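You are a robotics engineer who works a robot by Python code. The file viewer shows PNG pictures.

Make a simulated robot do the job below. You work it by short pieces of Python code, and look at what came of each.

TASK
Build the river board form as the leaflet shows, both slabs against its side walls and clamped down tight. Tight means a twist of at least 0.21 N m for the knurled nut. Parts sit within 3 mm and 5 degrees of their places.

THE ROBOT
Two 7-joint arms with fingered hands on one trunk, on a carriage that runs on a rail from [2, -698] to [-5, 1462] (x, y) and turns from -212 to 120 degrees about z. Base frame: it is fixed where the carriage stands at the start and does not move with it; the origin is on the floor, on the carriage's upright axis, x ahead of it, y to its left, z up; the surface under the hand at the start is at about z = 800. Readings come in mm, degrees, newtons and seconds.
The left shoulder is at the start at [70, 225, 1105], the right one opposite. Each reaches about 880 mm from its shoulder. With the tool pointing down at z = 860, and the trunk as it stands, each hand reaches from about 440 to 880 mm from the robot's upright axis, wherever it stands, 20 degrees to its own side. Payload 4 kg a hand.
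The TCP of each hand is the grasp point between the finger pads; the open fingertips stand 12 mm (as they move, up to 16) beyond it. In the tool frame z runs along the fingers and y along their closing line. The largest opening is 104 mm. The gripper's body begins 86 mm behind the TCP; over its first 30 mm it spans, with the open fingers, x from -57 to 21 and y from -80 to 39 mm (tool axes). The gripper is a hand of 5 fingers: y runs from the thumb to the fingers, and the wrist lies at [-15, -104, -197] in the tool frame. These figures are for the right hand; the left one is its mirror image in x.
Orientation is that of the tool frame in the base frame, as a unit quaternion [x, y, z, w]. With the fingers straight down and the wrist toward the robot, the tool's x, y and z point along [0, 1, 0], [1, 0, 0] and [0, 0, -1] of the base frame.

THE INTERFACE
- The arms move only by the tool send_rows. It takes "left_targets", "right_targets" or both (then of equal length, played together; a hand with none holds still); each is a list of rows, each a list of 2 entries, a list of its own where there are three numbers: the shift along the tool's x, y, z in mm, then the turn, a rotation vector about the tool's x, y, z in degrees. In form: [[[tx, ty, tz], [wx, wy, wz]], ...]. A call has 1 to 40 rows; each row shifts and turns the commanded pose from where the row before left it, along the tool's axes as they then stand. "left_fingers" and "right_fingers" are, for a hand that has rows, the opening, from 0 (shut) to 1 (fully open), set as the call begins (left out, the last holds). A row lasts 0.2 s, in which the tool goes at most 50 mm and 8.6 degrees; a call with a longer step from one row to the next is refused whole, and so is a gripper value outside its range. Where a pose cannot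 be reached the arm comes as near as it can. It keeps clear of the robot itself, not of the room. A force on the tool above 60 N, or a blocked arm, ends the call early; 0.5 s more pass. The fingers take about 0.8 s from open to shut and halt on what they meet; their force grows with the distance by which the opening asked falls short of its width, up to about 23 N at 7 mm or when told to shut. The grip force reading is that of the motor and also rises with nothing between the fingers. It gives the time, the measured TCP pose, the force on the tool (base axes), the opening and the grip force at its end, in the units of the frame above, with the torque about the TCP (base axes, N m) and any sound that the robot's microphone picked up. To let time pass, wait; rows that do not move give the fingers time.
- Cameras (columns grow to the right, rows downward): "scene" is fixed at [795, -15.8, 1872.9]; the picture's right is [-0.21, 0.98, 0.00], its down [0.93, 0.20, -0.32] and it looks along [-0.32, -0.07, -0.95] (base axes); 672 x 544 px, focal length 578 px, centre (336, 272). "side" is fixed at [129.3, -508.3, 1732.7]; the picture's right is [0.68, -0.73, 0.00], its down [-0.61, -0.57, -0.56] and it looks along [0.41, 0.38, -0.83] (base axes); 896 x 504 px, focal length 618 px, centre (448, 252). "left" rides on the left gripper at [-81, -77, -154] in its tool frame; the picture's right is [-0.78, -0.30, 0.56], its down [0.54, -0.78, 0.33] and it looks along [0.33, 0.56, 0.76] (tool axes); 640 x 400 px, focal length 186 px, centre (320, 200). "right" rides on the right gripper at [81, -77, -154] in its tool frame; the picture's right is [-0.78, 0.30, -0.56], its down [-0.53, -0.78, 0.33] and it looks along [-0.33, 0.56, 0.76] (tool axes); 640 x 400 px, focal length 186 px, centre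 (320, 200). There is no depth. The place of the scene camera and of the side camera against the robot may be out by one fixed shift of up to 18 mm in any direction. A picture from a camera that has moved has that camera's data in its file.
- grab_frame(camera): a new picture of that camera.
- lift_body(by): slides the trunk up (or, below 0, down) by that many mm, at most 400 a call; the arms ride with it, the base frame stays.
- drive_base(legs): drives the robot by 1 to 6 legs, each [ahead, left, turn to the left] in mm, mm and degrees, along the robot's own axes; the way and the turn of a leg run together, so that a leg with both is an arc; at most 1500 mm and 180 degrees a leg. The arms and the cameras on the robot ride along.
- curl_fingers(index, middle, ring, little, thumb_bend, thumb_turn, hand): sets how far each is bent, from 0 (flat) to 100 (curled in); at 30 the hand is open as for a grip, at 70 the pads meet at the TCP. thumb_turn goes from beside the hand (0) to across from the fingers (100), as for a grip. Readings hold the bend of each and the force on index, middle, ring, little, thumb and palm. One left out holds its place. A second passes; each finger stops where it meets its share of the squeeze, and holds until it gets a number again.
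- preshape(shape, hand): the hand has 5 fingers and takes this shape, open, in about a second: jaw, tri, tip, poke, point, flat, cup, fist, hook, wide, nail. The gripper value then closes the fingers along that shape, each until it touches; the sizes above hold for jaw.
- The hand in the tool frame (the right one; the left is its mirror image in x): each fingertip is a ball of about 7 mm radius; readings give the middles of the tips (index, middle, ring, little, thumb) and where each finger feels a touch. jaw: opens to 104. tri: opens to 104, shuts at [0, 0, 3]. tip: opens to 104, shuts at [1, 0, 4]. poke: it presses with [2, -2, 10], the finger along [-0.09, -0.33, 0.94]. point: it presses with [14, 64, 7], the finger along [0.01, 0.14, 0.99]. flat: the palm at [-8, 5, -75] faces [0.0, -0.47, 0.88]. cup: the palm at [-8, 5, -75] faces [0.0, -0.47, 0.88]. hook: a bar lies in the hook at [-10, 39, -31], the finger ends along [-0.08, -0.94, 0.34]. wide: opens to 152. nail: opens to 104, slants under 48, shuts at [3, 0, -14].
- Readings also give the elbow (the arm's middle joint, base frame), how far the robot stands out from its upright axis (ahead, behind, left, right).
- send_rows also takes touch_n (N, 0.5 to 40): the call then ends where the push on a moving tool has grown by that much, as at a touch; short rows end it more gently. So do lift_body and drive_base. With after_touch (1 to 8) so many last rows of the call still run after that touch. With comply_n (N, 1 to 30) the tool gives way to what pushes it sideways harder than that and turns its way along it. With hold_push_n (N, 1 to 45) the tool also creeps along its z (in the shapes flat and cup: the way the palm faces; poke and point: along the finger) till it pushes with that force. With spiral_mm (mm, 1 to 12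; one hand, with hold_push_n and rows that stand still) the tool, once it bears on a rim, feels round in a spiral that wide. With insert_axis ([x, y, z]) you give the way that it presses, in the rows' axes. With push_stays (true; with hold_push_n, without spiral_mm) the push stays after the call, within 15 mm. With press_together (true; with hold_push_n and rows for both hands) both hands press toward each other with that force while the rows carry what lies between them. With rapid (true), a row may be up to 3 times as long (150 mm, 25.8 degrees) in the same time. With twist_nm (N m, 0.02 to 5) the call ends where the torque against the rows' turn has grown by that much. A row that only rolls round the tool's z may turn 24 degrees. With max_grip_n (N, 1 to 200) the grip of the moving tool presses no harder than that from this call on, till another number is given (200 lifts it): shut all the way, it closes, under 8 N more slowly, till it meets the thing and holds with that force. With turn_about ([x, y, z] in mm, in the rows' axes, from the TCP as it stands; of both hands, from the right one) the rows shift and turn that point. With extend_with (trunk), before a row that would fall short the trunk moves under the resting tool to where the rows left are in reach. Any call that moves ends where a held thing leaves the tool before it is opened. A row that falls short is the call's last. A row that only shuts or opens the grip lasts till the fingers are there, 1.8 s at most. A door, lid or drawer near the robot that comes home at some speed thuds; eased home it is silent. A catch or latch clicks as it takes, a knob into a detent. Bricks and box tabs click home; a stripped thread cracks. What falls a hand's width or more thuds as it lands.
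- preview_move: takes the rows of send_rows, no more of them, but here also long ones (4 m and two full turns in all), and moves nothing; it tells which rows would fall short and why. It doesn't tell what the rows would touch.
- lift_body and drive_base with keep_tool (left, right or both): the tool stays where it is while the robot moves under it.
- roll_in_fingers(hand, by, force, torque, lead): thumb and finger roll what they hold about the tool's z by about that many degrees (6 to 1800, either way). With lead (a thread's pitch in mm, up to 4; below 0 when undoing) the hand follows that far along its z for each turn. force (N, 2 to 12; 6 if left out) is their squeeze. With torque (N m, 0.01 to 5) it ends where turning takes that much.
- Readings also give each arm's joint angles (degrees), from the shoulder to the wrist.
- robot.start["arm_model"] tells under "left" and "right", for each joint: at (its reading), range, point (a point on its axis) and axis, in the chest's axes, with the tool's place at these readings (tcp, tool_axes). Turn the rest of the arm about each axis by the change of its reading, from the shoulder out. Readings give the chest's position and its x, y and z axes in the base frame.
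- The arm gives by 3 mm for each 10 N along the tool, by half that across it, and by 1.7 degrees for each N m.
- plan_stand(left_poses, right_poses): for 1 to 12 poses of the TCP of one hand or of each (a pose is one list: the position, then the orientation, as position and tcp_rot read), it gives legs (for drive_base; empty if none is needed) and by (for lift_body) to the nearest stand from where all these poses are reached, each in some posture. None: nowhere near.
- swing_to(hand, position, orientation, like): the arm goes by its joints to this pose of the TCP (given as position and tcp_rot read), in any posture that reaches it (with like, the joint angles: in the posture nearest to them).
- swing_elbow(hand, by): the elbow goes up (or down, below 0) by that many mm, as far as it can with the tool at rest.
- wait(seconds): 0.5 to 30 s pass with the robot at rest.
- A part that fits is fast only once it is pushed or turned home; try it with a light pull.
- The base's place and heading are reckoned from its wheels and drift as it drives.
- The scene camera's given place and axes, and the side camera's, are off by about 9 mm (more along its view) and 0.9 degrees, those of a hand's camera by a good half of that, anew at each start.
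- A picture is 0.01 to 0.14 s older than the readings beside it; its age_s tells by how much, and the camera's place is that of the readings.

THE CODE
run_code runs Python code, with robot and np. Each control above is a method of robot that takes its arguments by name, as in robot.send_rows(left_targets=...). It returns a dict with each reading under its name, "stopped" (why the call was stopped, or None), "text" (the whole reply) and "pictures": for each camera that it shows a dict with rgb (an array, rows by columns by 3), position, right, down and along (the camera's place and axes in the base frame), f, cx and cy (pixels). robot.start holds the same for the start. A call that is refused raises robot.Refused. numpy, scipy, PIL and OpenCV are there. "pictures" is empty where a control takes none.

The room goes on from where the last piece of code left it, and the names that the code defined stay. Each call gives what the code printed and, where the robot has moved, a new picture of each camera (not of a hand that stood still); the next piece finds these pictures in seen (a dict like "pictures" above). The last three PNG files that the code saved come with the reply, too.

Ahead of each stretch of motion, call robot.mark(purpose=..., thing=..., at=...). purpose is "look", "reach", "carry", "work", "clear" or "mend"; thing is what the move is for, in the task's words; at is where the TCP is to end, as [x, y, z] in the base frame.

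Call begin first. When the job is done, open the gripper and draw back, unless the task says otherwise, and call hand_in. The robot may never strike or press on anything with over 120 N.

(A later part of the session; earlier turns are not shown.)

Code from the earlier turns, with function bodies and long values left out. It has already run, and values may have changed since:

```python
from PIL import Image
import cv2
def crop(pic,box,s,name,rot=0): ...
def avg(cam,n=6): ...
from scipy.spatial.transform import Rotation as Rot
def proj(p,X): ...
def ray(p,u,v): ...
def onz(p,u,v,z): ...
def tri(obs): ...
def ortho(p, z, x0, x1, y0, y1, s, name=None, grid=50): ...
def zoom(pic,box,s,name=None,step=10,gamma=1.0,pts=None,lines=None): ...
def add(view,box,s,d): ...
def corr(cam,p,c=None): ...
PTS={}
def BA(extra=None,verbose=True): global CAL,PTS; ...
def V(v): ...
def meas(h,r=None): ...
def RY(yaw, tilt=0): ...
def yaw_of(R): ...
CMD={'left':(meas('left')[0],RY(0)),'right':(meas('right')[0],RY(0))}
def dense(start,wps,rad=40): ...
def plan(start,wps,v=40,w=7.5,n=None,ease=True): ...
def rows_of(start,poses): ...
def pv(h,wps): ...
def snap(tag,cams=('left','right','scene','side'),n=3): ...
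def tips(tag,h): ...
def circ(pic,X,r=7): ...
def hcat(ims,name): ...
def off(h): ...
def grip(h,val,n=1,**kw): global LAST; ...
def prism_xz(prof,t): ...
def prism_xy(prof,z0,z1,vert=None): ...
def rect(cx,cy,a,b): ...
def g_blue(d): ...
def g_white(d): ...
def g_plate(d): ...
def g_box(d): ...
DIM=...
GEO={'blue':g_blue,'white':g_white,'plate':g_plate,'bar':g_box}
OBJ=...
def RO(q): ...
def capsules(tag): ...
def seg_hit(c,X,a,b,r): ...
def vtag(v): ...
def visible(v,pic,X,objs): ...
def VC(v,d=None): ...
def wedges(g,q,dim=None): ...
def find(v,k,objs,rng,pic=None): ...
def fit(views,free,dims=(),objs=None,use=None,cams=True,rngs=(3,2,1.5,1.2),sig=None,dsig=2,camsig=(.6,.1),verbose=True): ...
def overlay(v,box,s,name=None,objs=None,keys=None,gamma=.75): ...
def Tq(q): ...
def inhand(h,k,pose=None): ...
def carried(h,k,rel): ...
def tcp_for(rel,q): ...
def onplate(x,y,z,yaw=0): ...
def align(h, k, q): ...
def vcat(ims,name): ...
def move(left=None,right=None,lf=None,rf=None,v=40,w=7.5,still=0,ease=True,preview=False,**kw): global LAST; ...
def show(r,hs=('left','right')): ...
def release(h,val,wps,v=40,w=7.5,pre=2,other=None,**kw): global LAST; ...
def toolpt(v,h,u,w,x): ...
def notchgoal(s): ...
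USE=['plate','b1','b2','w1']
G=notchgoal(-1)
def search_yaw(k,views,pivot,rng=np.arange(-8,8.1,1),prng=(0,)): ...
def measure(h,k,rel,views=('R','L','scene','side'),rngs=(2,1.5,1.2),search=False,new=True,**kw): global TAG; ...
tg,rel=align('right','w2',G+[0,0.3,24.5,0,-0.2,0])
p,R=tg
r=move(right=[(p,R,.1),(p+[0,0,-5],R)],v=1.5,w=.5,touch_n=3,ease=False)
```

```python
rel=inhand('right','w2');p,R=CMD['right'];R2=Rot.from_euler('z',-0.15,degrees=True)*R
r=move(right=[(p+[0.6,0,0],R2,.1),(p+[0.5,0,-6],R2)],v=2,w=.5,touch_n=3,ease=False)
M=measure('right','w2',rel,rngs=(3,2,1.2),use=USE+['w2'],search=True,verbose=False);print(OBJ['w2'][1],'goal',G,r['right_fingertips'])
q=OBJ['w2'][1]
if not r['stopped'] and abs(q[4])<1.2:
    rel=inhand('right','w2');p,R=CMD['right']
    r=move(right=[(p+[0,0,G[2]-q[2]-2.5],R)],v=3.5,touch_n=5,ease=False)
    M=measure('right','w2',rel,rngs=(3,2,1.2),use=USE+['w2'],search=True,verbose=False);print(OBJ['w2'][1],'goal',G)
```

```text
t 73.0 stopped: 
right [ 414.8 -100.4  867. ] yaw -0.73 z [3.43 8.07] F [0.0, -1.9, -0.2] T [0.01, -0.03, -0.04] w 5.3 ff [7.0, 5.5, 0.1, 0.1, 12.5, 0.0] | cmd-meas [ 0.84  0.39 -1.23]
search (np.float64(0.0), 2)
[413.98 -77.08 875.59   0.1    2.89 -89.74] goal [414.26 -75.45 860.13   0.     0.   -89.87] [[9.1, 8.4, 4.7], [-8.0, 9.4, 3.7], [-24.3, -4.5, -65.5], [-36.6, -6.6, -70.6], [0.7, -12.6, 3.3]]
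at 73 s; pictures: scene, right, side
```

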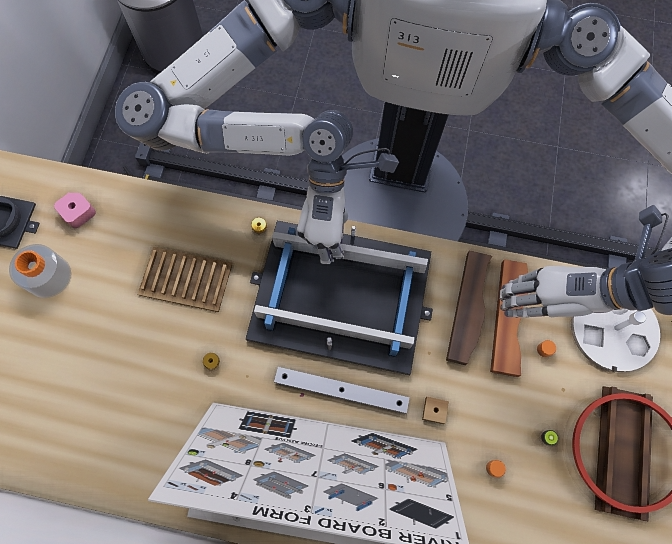

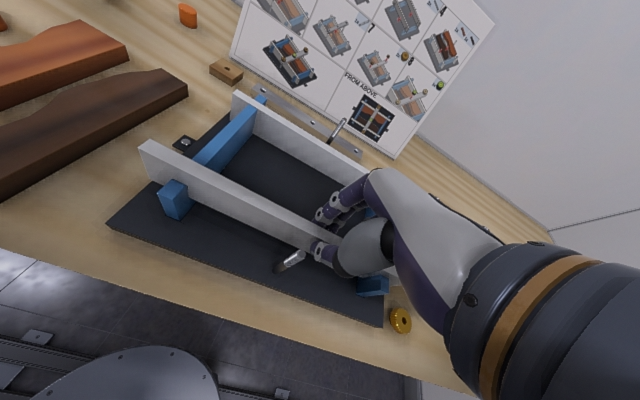

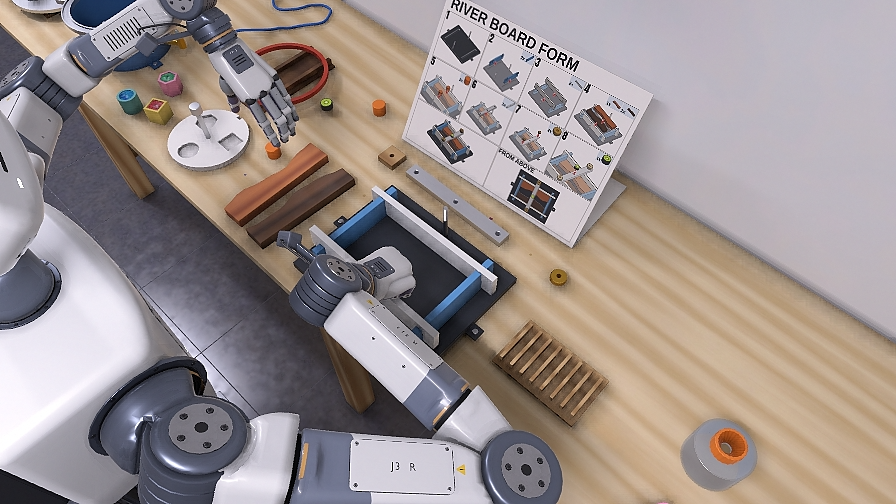

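```python
q=OBJ['b1'][1].copy();ob={k:[g,x.copy()] for k,(g,x) in OBJ.items()}
M=fit([c+str(TAG) for c in('R','L','scene','side')],['w2','b1','b2'],objs=ob,use=USE+['w2'],rngs=(1.5,1.2),sig={'b1':[1,1,.3,3,.1,.5],'b2':[1,1,.3,3,.1,.5]})
hcat([zoom(V('R%d'%TAG),(130,130,230,230),9,gamma=.7),overlay('R%d'%TAG,(130,130,230,230),9,objs=ob,keys=USE+['w2'])],'a.png')
hcat([zoom(V('L%d'%TAG),(310,95,370,165),12,gamma=.7),zoom(V('side%d'%TAG),(300,215,350,275),14,gamma=.7)],'b.png')
```

```text
w2 [414.03 -76.89 875.57   0.06   2.88 -89.75] +- [0.11 0.22 0.25 0.16 0.13 0.05]
b1 [485.18  40.58 860.15   0.78   0.02  -0.1 ] +- [0.19 0.12 0.18 0.33 0.09 0.08]
b2 [ 485.52 -190.38  860.24   -1.79   -0.     -0.08] +- [0.33 0.15 0.24 0.36 0.1  0.13]
{'R29/plate': (252, 0.08), 'R29/b1': (168, 0.11), 'R29/w1': (174, 0.15), 'R29/w2': (204, 0.11), 'L29/plate': (112, 0.09), 'L29/b1': (49, 0.19), 'L29/b2': (39, 0.15), 'L29/w1': (56, 0.06), 'L29/w2': (74, 0.13), 'scene29/plate': (315, 0.24), 'scene29/b1': (79, 0.13), 'scene29/b2': (105, 0.09), 'scene29/w1': (191, 0.09), 'scene29/w2': (141, 0.14), 'side29/plate': (208, 0.1), 'side29/b1': (72, 0.05), 'side29/b2': (76, 0.05), 'side29/w1': (191, 0.06), 'side29/w2': (50, 0.04)}
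{'R29': array([-1.04, -0.18,  0.12,  0.1 , -0.05,  0.01]), 'L29': array([-0.07, -0.39,  0.33,  0.01,  0.09,  0.01]), 'scene29': array([-0.07,  0.2 ,  0.04,  0.02,  0.02, -0.01]), 'side29': array([-0.09, -0.06,  0.06,  0.01, -0.02,  0.  ])}
at 73 s; pictures: a.png, b.png
```

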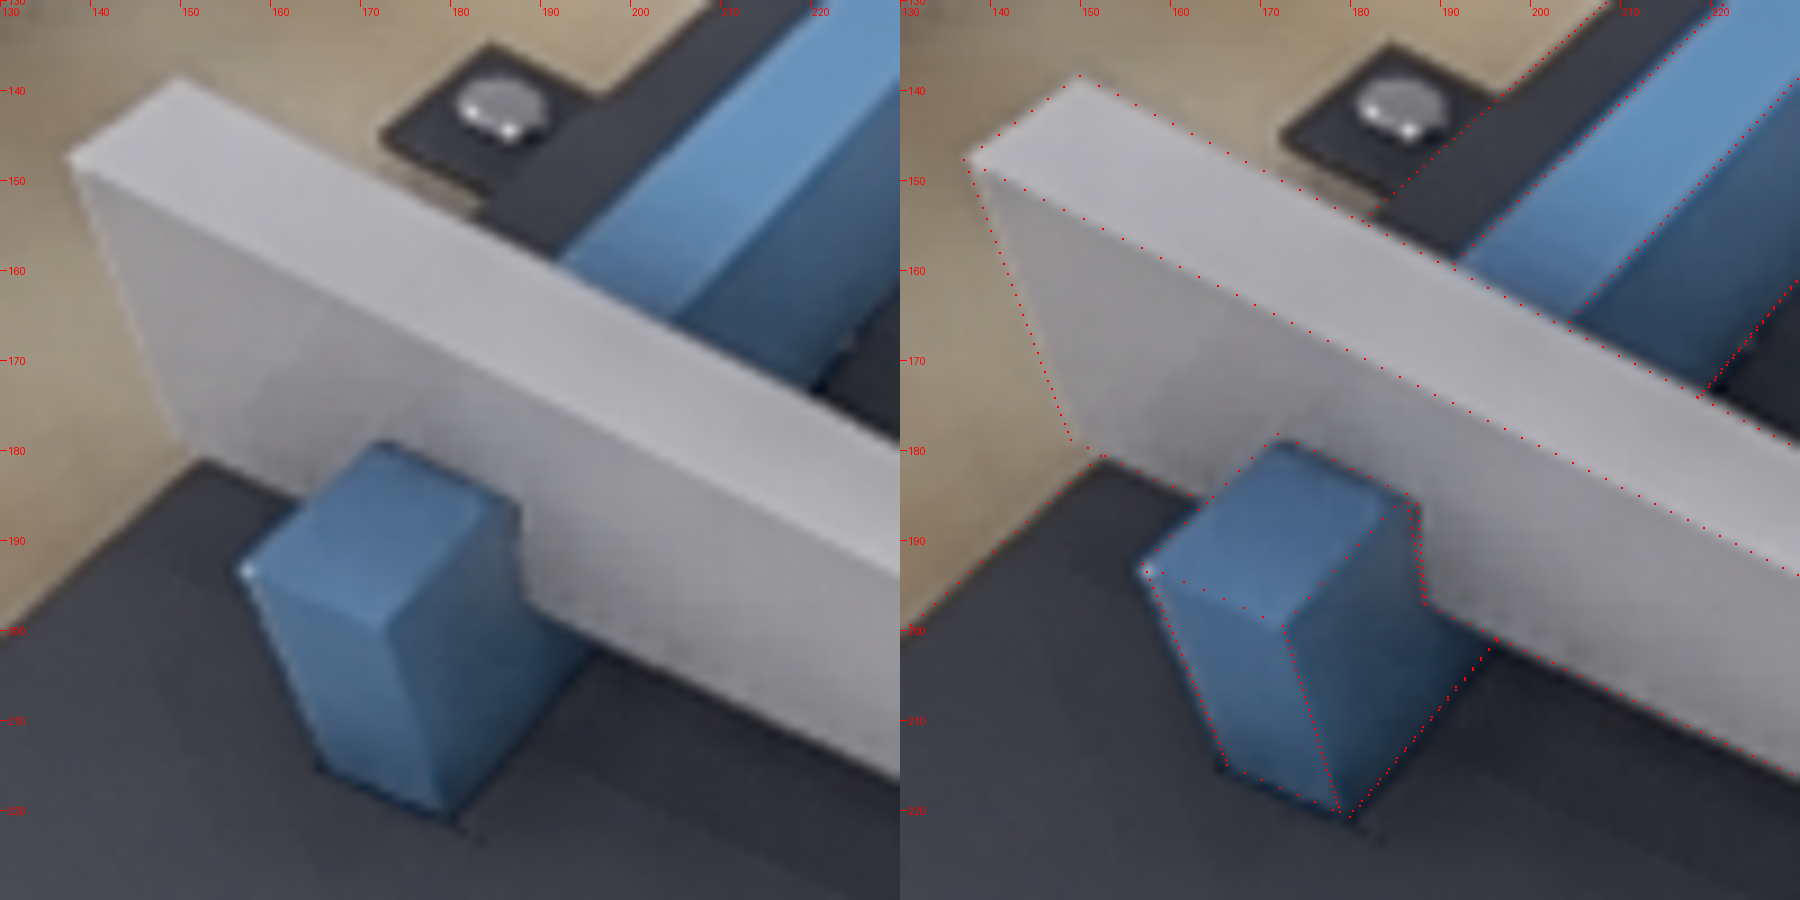

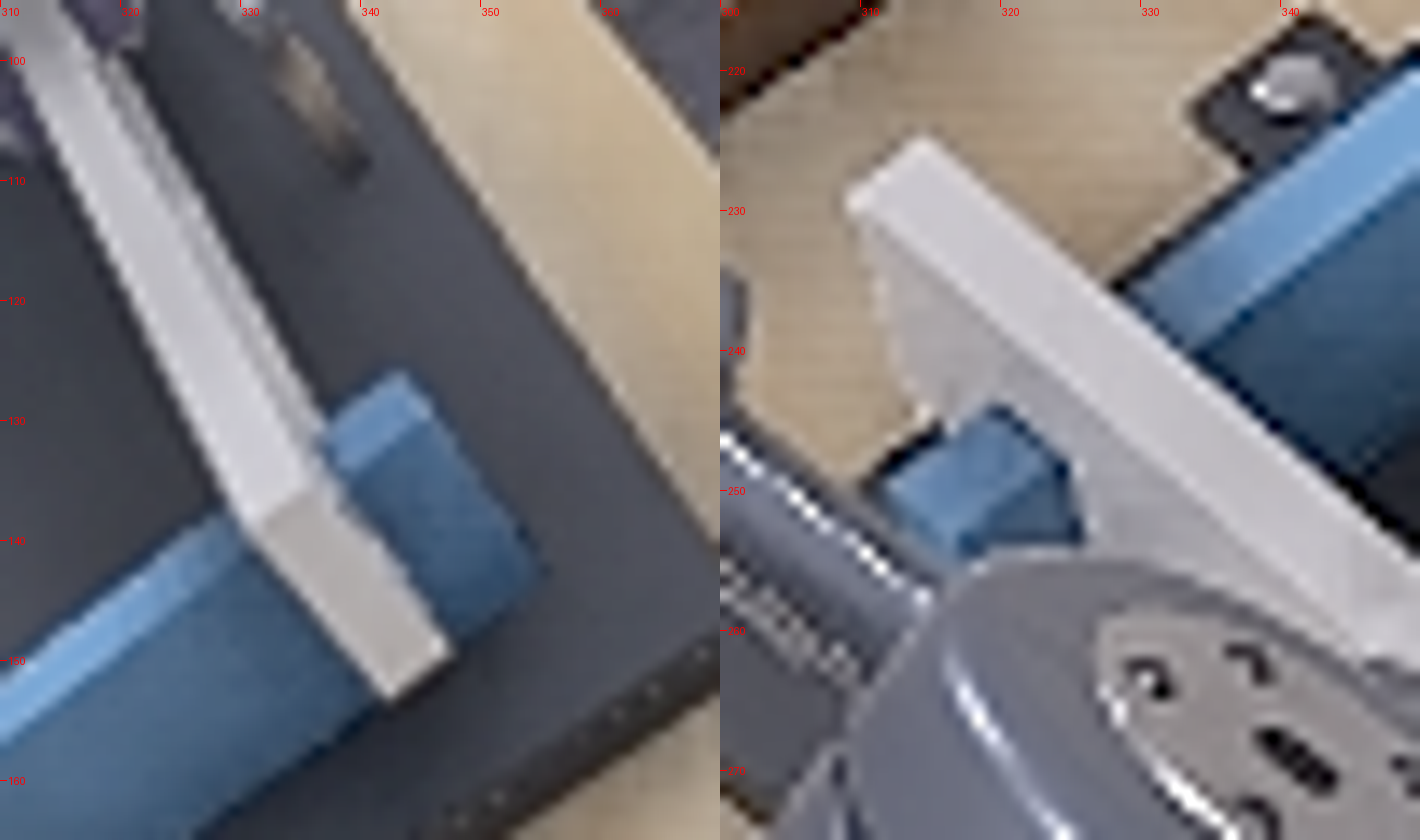

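```python
rel=inhand('right','w2');p,R=CMD['right'];rx=lambda a:Rot.from_euler('x',a,degrees=True)
r=move(right=[(p+[0.6,-0.8,0.5],rx(-1.5)*R,.1),(p+[0.6,-0.2,0.5],rx(-4.5)*R)],v=1,w=1,touch_n=5,ease=False)
rel=(rel[0],rel[1])
M=measure('right','w2',None,rngs=(3,2,1.2),use=USE+['w2'],search=True,verbose=False);print(OBJ['w2'][1],'goal',G,r['right_fingertips'])
```

```text
t 74.4 stopped: 
right [416.9 -99.8 867. ] yaw -0.52 z [3.41 3.87] F [-0.2, 0.4, -1.2] T [-0.01, -0.01, -0.04] w 5.2 ff [6.9, 5.3, 0.1, 0.0, 12.1, 0.0] | cmd-meas [-0.66 -0.41 -0.73]
search (np.float64(0.0), -2)
[414.94 -74.69 873.94  -0.28  -1.96 -89.79] goal [414.26 -75.45 860.13   0.     0.   -89.87] [[9.1, 8.4, 4.7], [-8.0, 9.4, 3.7], [-24.3, -4.5, -65.5], [-36.6, -6.6, -70.6], [0.7, -12.6, 3.3]]
at 74 s; pictures: scene, right, side
```

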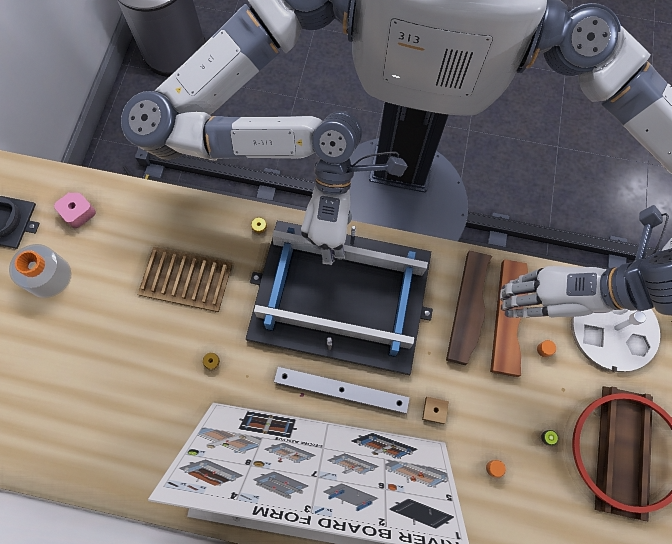

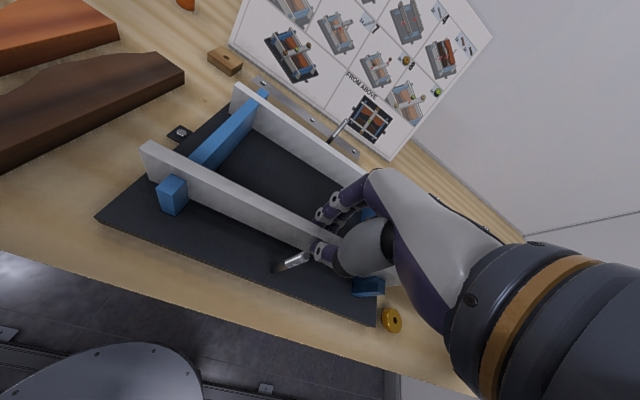

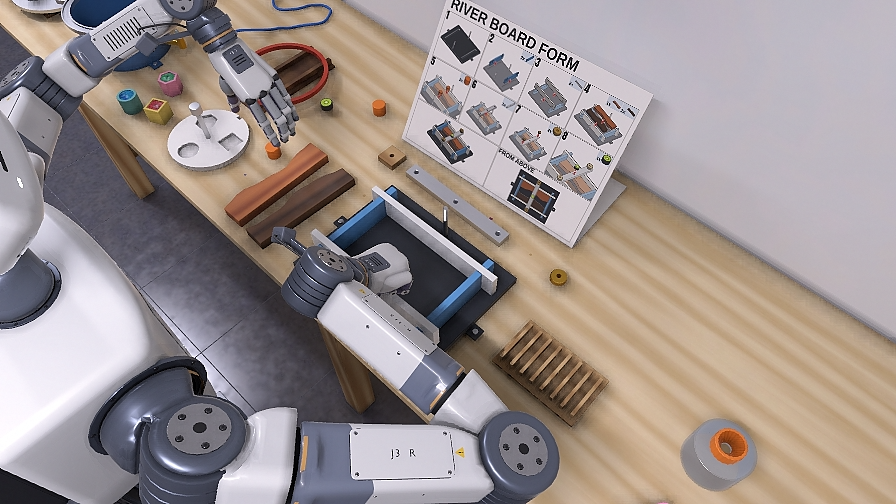

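```python
tg,rel=align('right','w2',G+[0,0,8,0,0,0]);p,R=tg
r=move(right=[(p,R,1),(p+[0,0,-11],R)],v=3,w=1,touch_n=6,ease=False)
M=measure('right','w2',rel,rngs=(3,2,1.2),use=USE+['w2'],search=True,verbose=False);print(OBJ['w2'][1],'goal',G,r['right_fingertips'])
```

```text
t 76.5 stopped: stopped in row 6 (right hand): the force on the tool changed by as much as was asked; the 
right [ 415.8 -102.   852.5] yaw -0.66 z [3.5  5.73] F [-0.1, -0.6, 0.0] T [0.01, 0.0, -0.01] w 5.3 ff [7.0, 5.5, 0.0, 0.1, 12.3, 0.1] | cmd-meas [-0.24  1.28  0.  ]
search (np.float64(0.0), 0)
[414.17 -76.23 860.36  -0.04  -0.06 -89.82] goal [414.26 -75.45 860.13   0.     0.   -89.87] [[9.1, 8.4, 4.7], [-8.0, 9.4, 3.7], [-24.3, -4.5, -65.5], [-36.6, -6.6, -70.6], [0.7, -12.6, 3.3]]
at 77 s; pictures: scene, right, side
```

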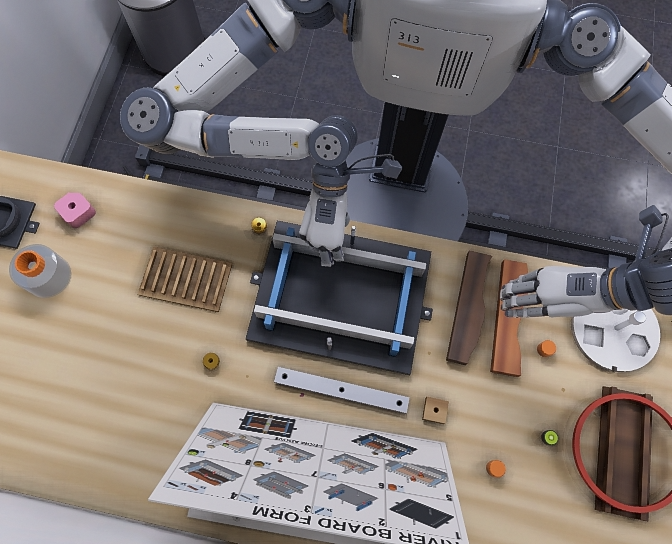

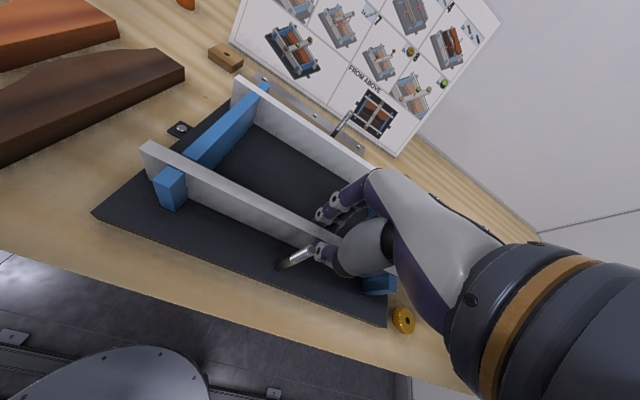

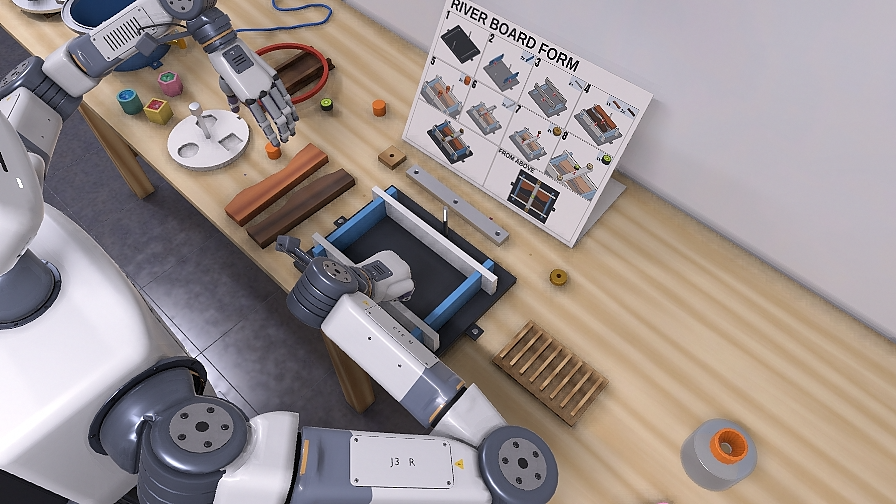

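```python
OBJ['w2'][1][3:5]=0;USE=['plate','b1','b2','w1','w2']
NK=15
def g_slab(d):
    L,H=d[:2];w=d[2:];xs=np.linspace(-L/2,L/2,len(w))
    prof=[(-L/2,0),(L/2,0)]+[(x,y) for x,y in zip(xs[::-1],w[::-1])]
    E=prism_xy(prof,-H,0,vert=(0,1,2,len(prof)-1))
    B=[([xs[i],0,-H],[xs[i+1]+.3,min(w[i],w[i+1]),0]) for i in range(len(w)-1)]
    return np.array(E),B
def g_cyl(d):
    r,H=d[:2];t=np.linspace(0,2*np.pi,24,endpoint=False);k=1/np.cos(np.pi/24)**.5;prof=list(zip(k*r*np.cos(t),k*r*np.sin(t)))
    E=prism_xy(prof,-H,0,vert=())
    B=[([-r*np.cos(a),-r*np.sin(a),-H],[r*np.cos(a),r*np.sin(a),0]) for a in np.radians([8,22,37,53,68,82])]
    return np.array(E),B
xs=np.linspace(-109,109,NK)
DIM['red']=np.concatenate([[218,18],np.interp(xs,[-109,-75,-55,0,30,50,109],[44,52,53,42,38,44,51])])
DIM['dark']=np.concatenate([[218,18],np.interp(xs,[-109,-90,-45,0,20,75,109],[45,41,41,50,52,46,36])])
DIM['pad']=np.array([13,23.5]);GEO.update(red=g_slab,dark=g_slab,pad=g_cyl)
OBJ['red']=['red',np.array([461.9,221.1,818.8,0,0,1.23])];OBJ['dark']=['dark',np.array([457.9,145.1,818.8,0,0,-2.58])]
OBJ['p1']=['pad',np.array([508.6,317.6,823.8,0,0,0])];OBJ['p2']=['pad',np.array([737.8,250.3,823.8,0,0,0])]
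new=['red','dark','p1','p2'];vs=['scene','side','L0','L1','R24','R2','R19','R29']
ob={k:OBJ[k] for k in ['plate']+new}
M=fit(vs,new,dims=['red','dark','pad'],objs=ob,use=new,cams=False,sig={k:[3,3,3,.02,.02,2] for k in new},rngs=(2.5,1.5,1.2))
overlay('L1',(235,150,450,330),6,'a.png',objs=ob,keys=new);overlay('R24',(0,0,230,200),6,'b.png',objs=ob,keys=new);overlay('side',(215,85,400,255),7,'c.png',objs=ob,keys=new);
```

```text
red [461.32 221.78 820.    -0.    -0.     1.23] +- [0.13 0.09 0.09 0.02 0.02 0.05]
dark [457.18 145.54 820.08  -0.    -0.    -2.66] +- [0.11 0.08 0.1  0.02 0.02 0.03]
p1 [508.06 318.26 824.23  -0.     0.     0.  ] +- [0.18 0.22 0.32 0.02 0.02 2.  ]
p2 [737.3  250.99 823.79  -0.    -0.     0.  ] +- [0.36 0.33 0.33 0.02 0.02 2.  ]
red [218.35  19.76  44.24  46.73  51.62  53.83  50.73  45.76  43.8   42.32  38.52  36.7   40.56  45.76  48.75  48.93  51.25]
dark [218.38  19.81  46.    40.56  39.34  39.85  39.19  39.95  44.69  50.69  52.07  50.1   49.26  48.5   44.07  38.4   36.64]
pad [13.63 23.43]
{'scene/red': (152, 0.15), 'scene/dark': (81, 0.2), 'scene/p1': (37, 0.16), 'scene/p2': (34, 0.39), 'side/red': (151, 0.07), 'side/dark': (153, 0.06), 'side/p1': (19, 0.17), 'side/p2': (10, 0.2), 'L0/red': (84, 0.09), 'L0/dark': (109, 0.1), 'L0/p1': (10, 0.15), 'L1/red': (145, 0.13), 'L1/dark': (142, 0.08), 'L1/p1': (33, 0.14), 'R24/red': (201, 0.06), 'R24/dark': (248, 0.07), 'R24/p1': (15, 0.21), 'R24/p2': (24, 0.14), 'R2/red': (144, 0.18), 'R2/dark': (130, 0.19), 'R2/p1': (7, 0.06), 'R19/dark': (204, 0.06), 'R19/p2': (36, 0.18), 'R29/red': (202, 0.05), 'R29/dark': (258, 0.08), 'R29/p1': (4, 0.2), 'R29/p2': (25, 0.11)}
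at 77 s; pictures: a.png, b.png, c.png
```

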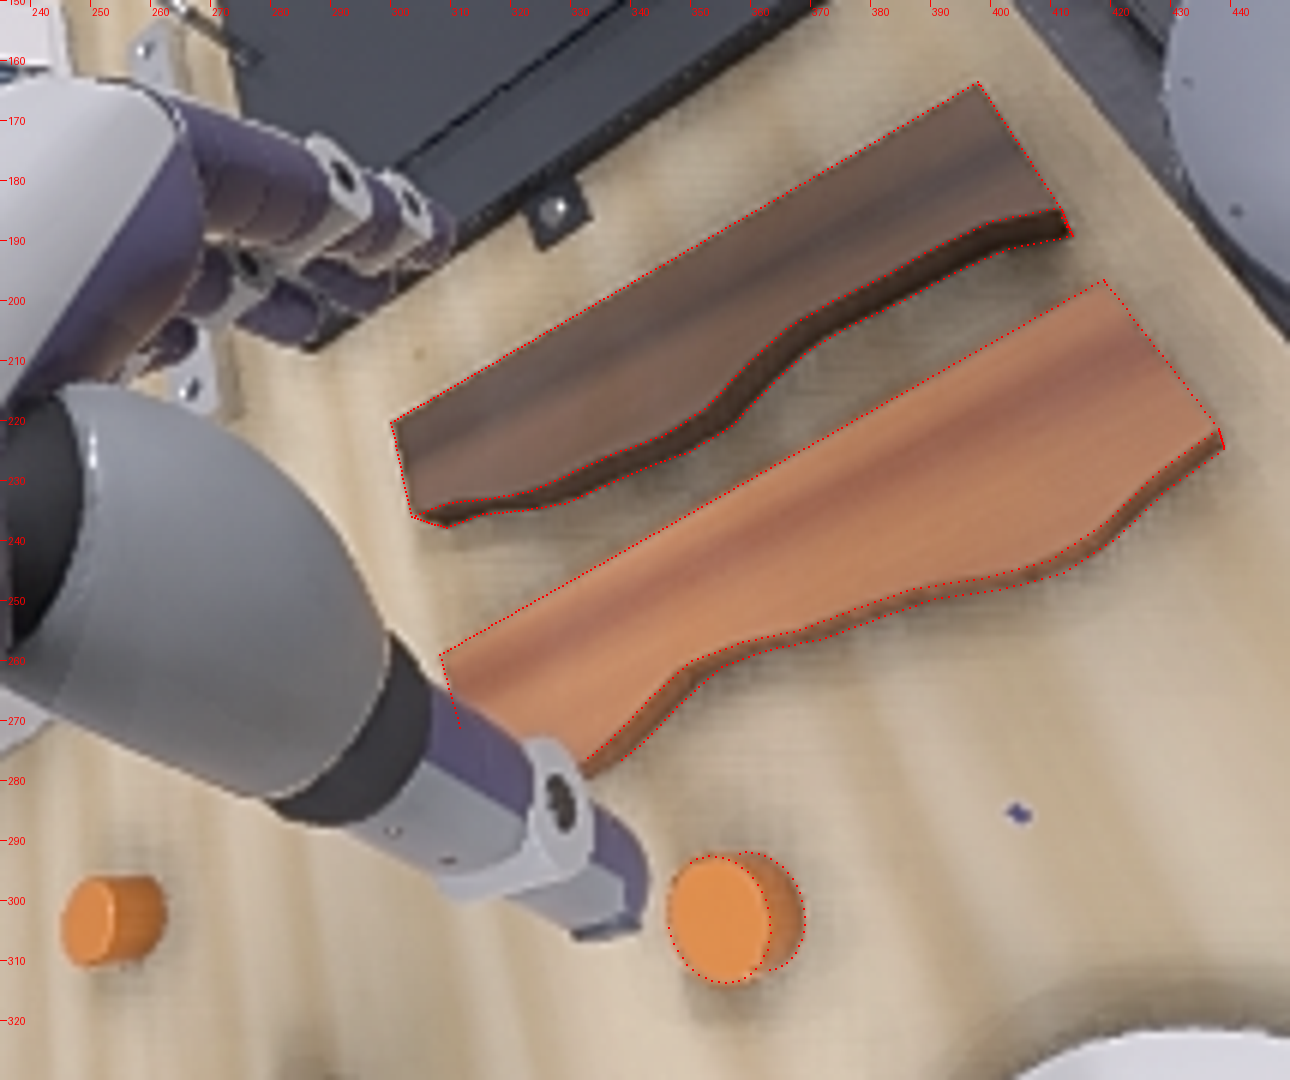

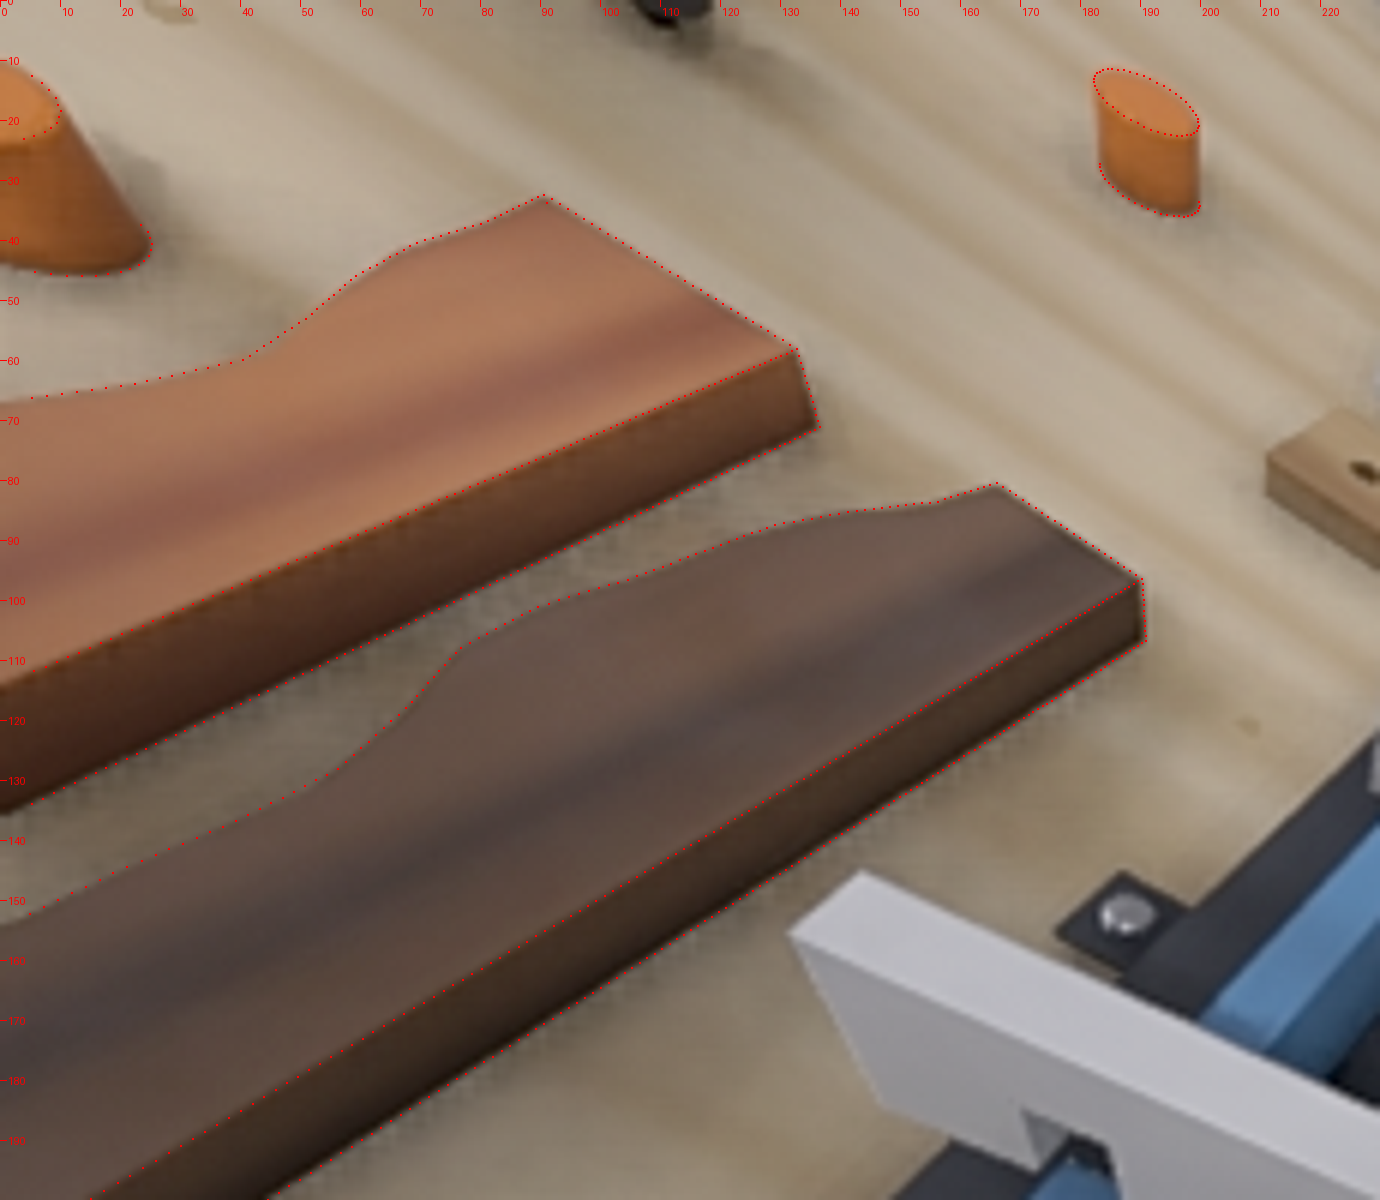

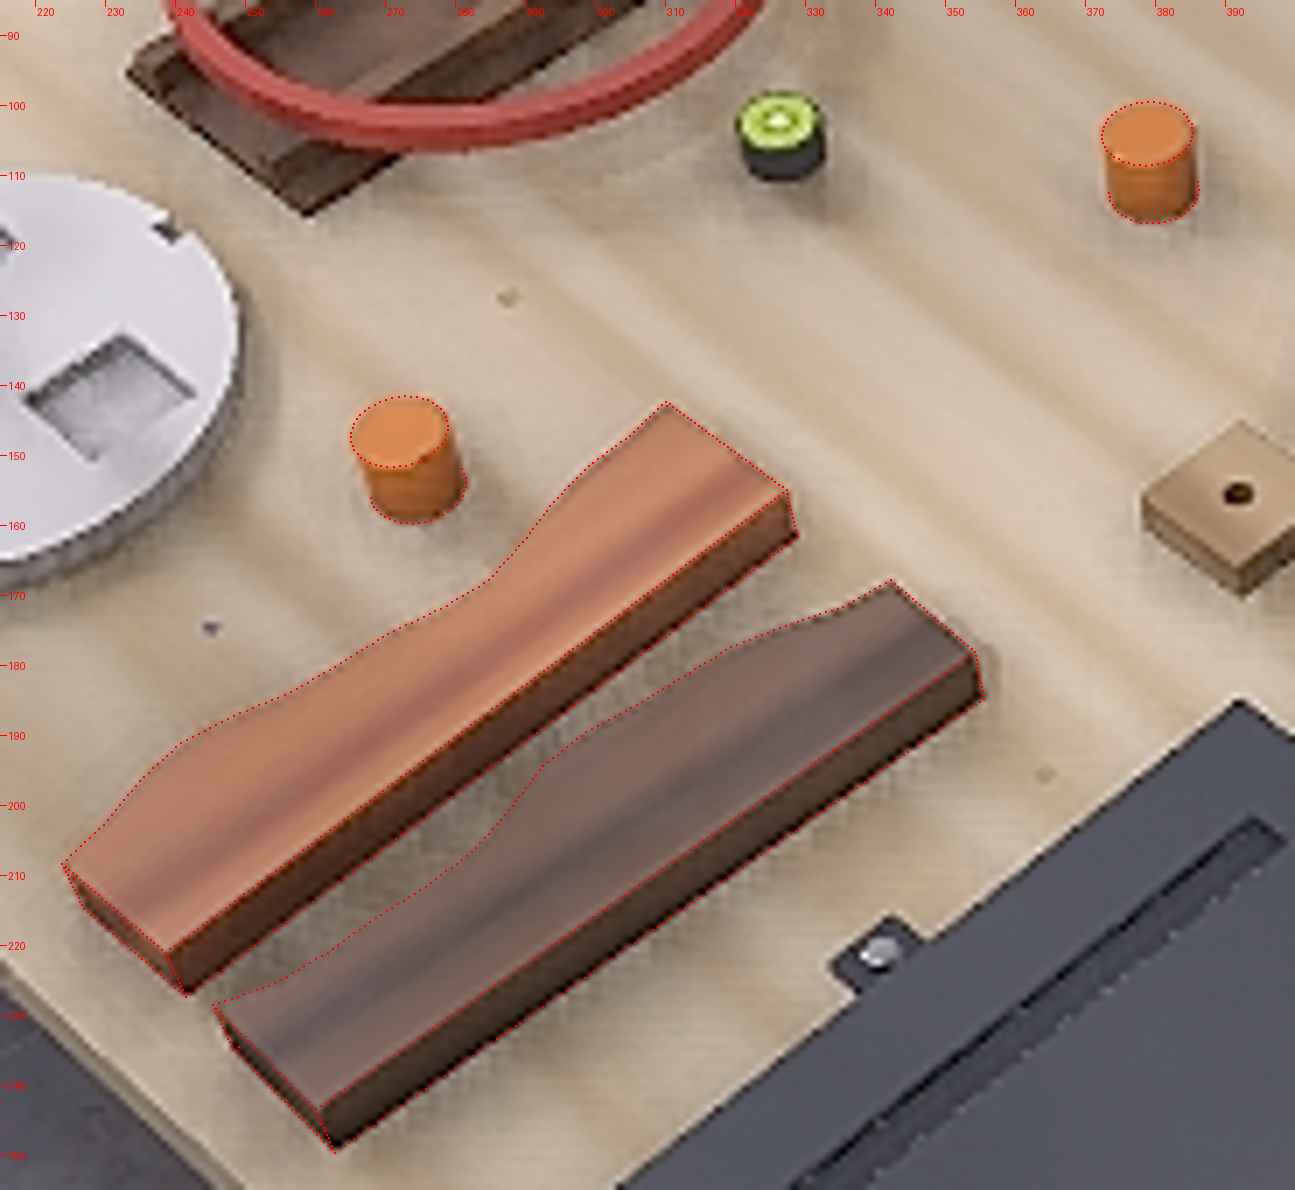

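```python
zoom(V('R22'),(130,60,350,210),7,'a.png',gamma=.7)
def leaf(v,x0,x1,y0,y1,s):
    # rectify on the leaflet plane; u to the right, w up, from the bottom left corner
    pic=VC(v);U,W_=np.meshgrid(x0+(np.arange(int((x1-x0)*s))+.5)/s,y1-(np.arange(int((y1-y0)*s))+.5)/s)
    X=LO+U.reshape(-1,1)*LU+W_.reshape(-1,1)*LW;uv=proj(pic,X).astype(np.float32)-.5
    return cv2.remap(pic['rgb'],uv[:,0].reshape(U.shape),uv[:,1].reshape(U.shape),cv2.INTER_LANCZOS4)
LO=PTS['lBL'].copy();LO[2]=807;b=PTS['lBR'].copy();b[2]=807;LU=(b-LO)/np.linalg.norm(b-LO);LW=PTS['lTR']-b;LW-=LU*(LW@LU);print(np.linalg.norm(LW),np.linalg.norm(b-LO));LW/=np.linalg.norm(LW)
Image.fromarray(leaf('R19',0,420,0,300,3.5)).save('b.png');Image.fromarray(leaf('R10',0,420,0,300,3.5)).save('c.png')
```

```text
298.72247039057953 419.62451153692666
at 77 s; pictures: a.png, b.png, c.png
```

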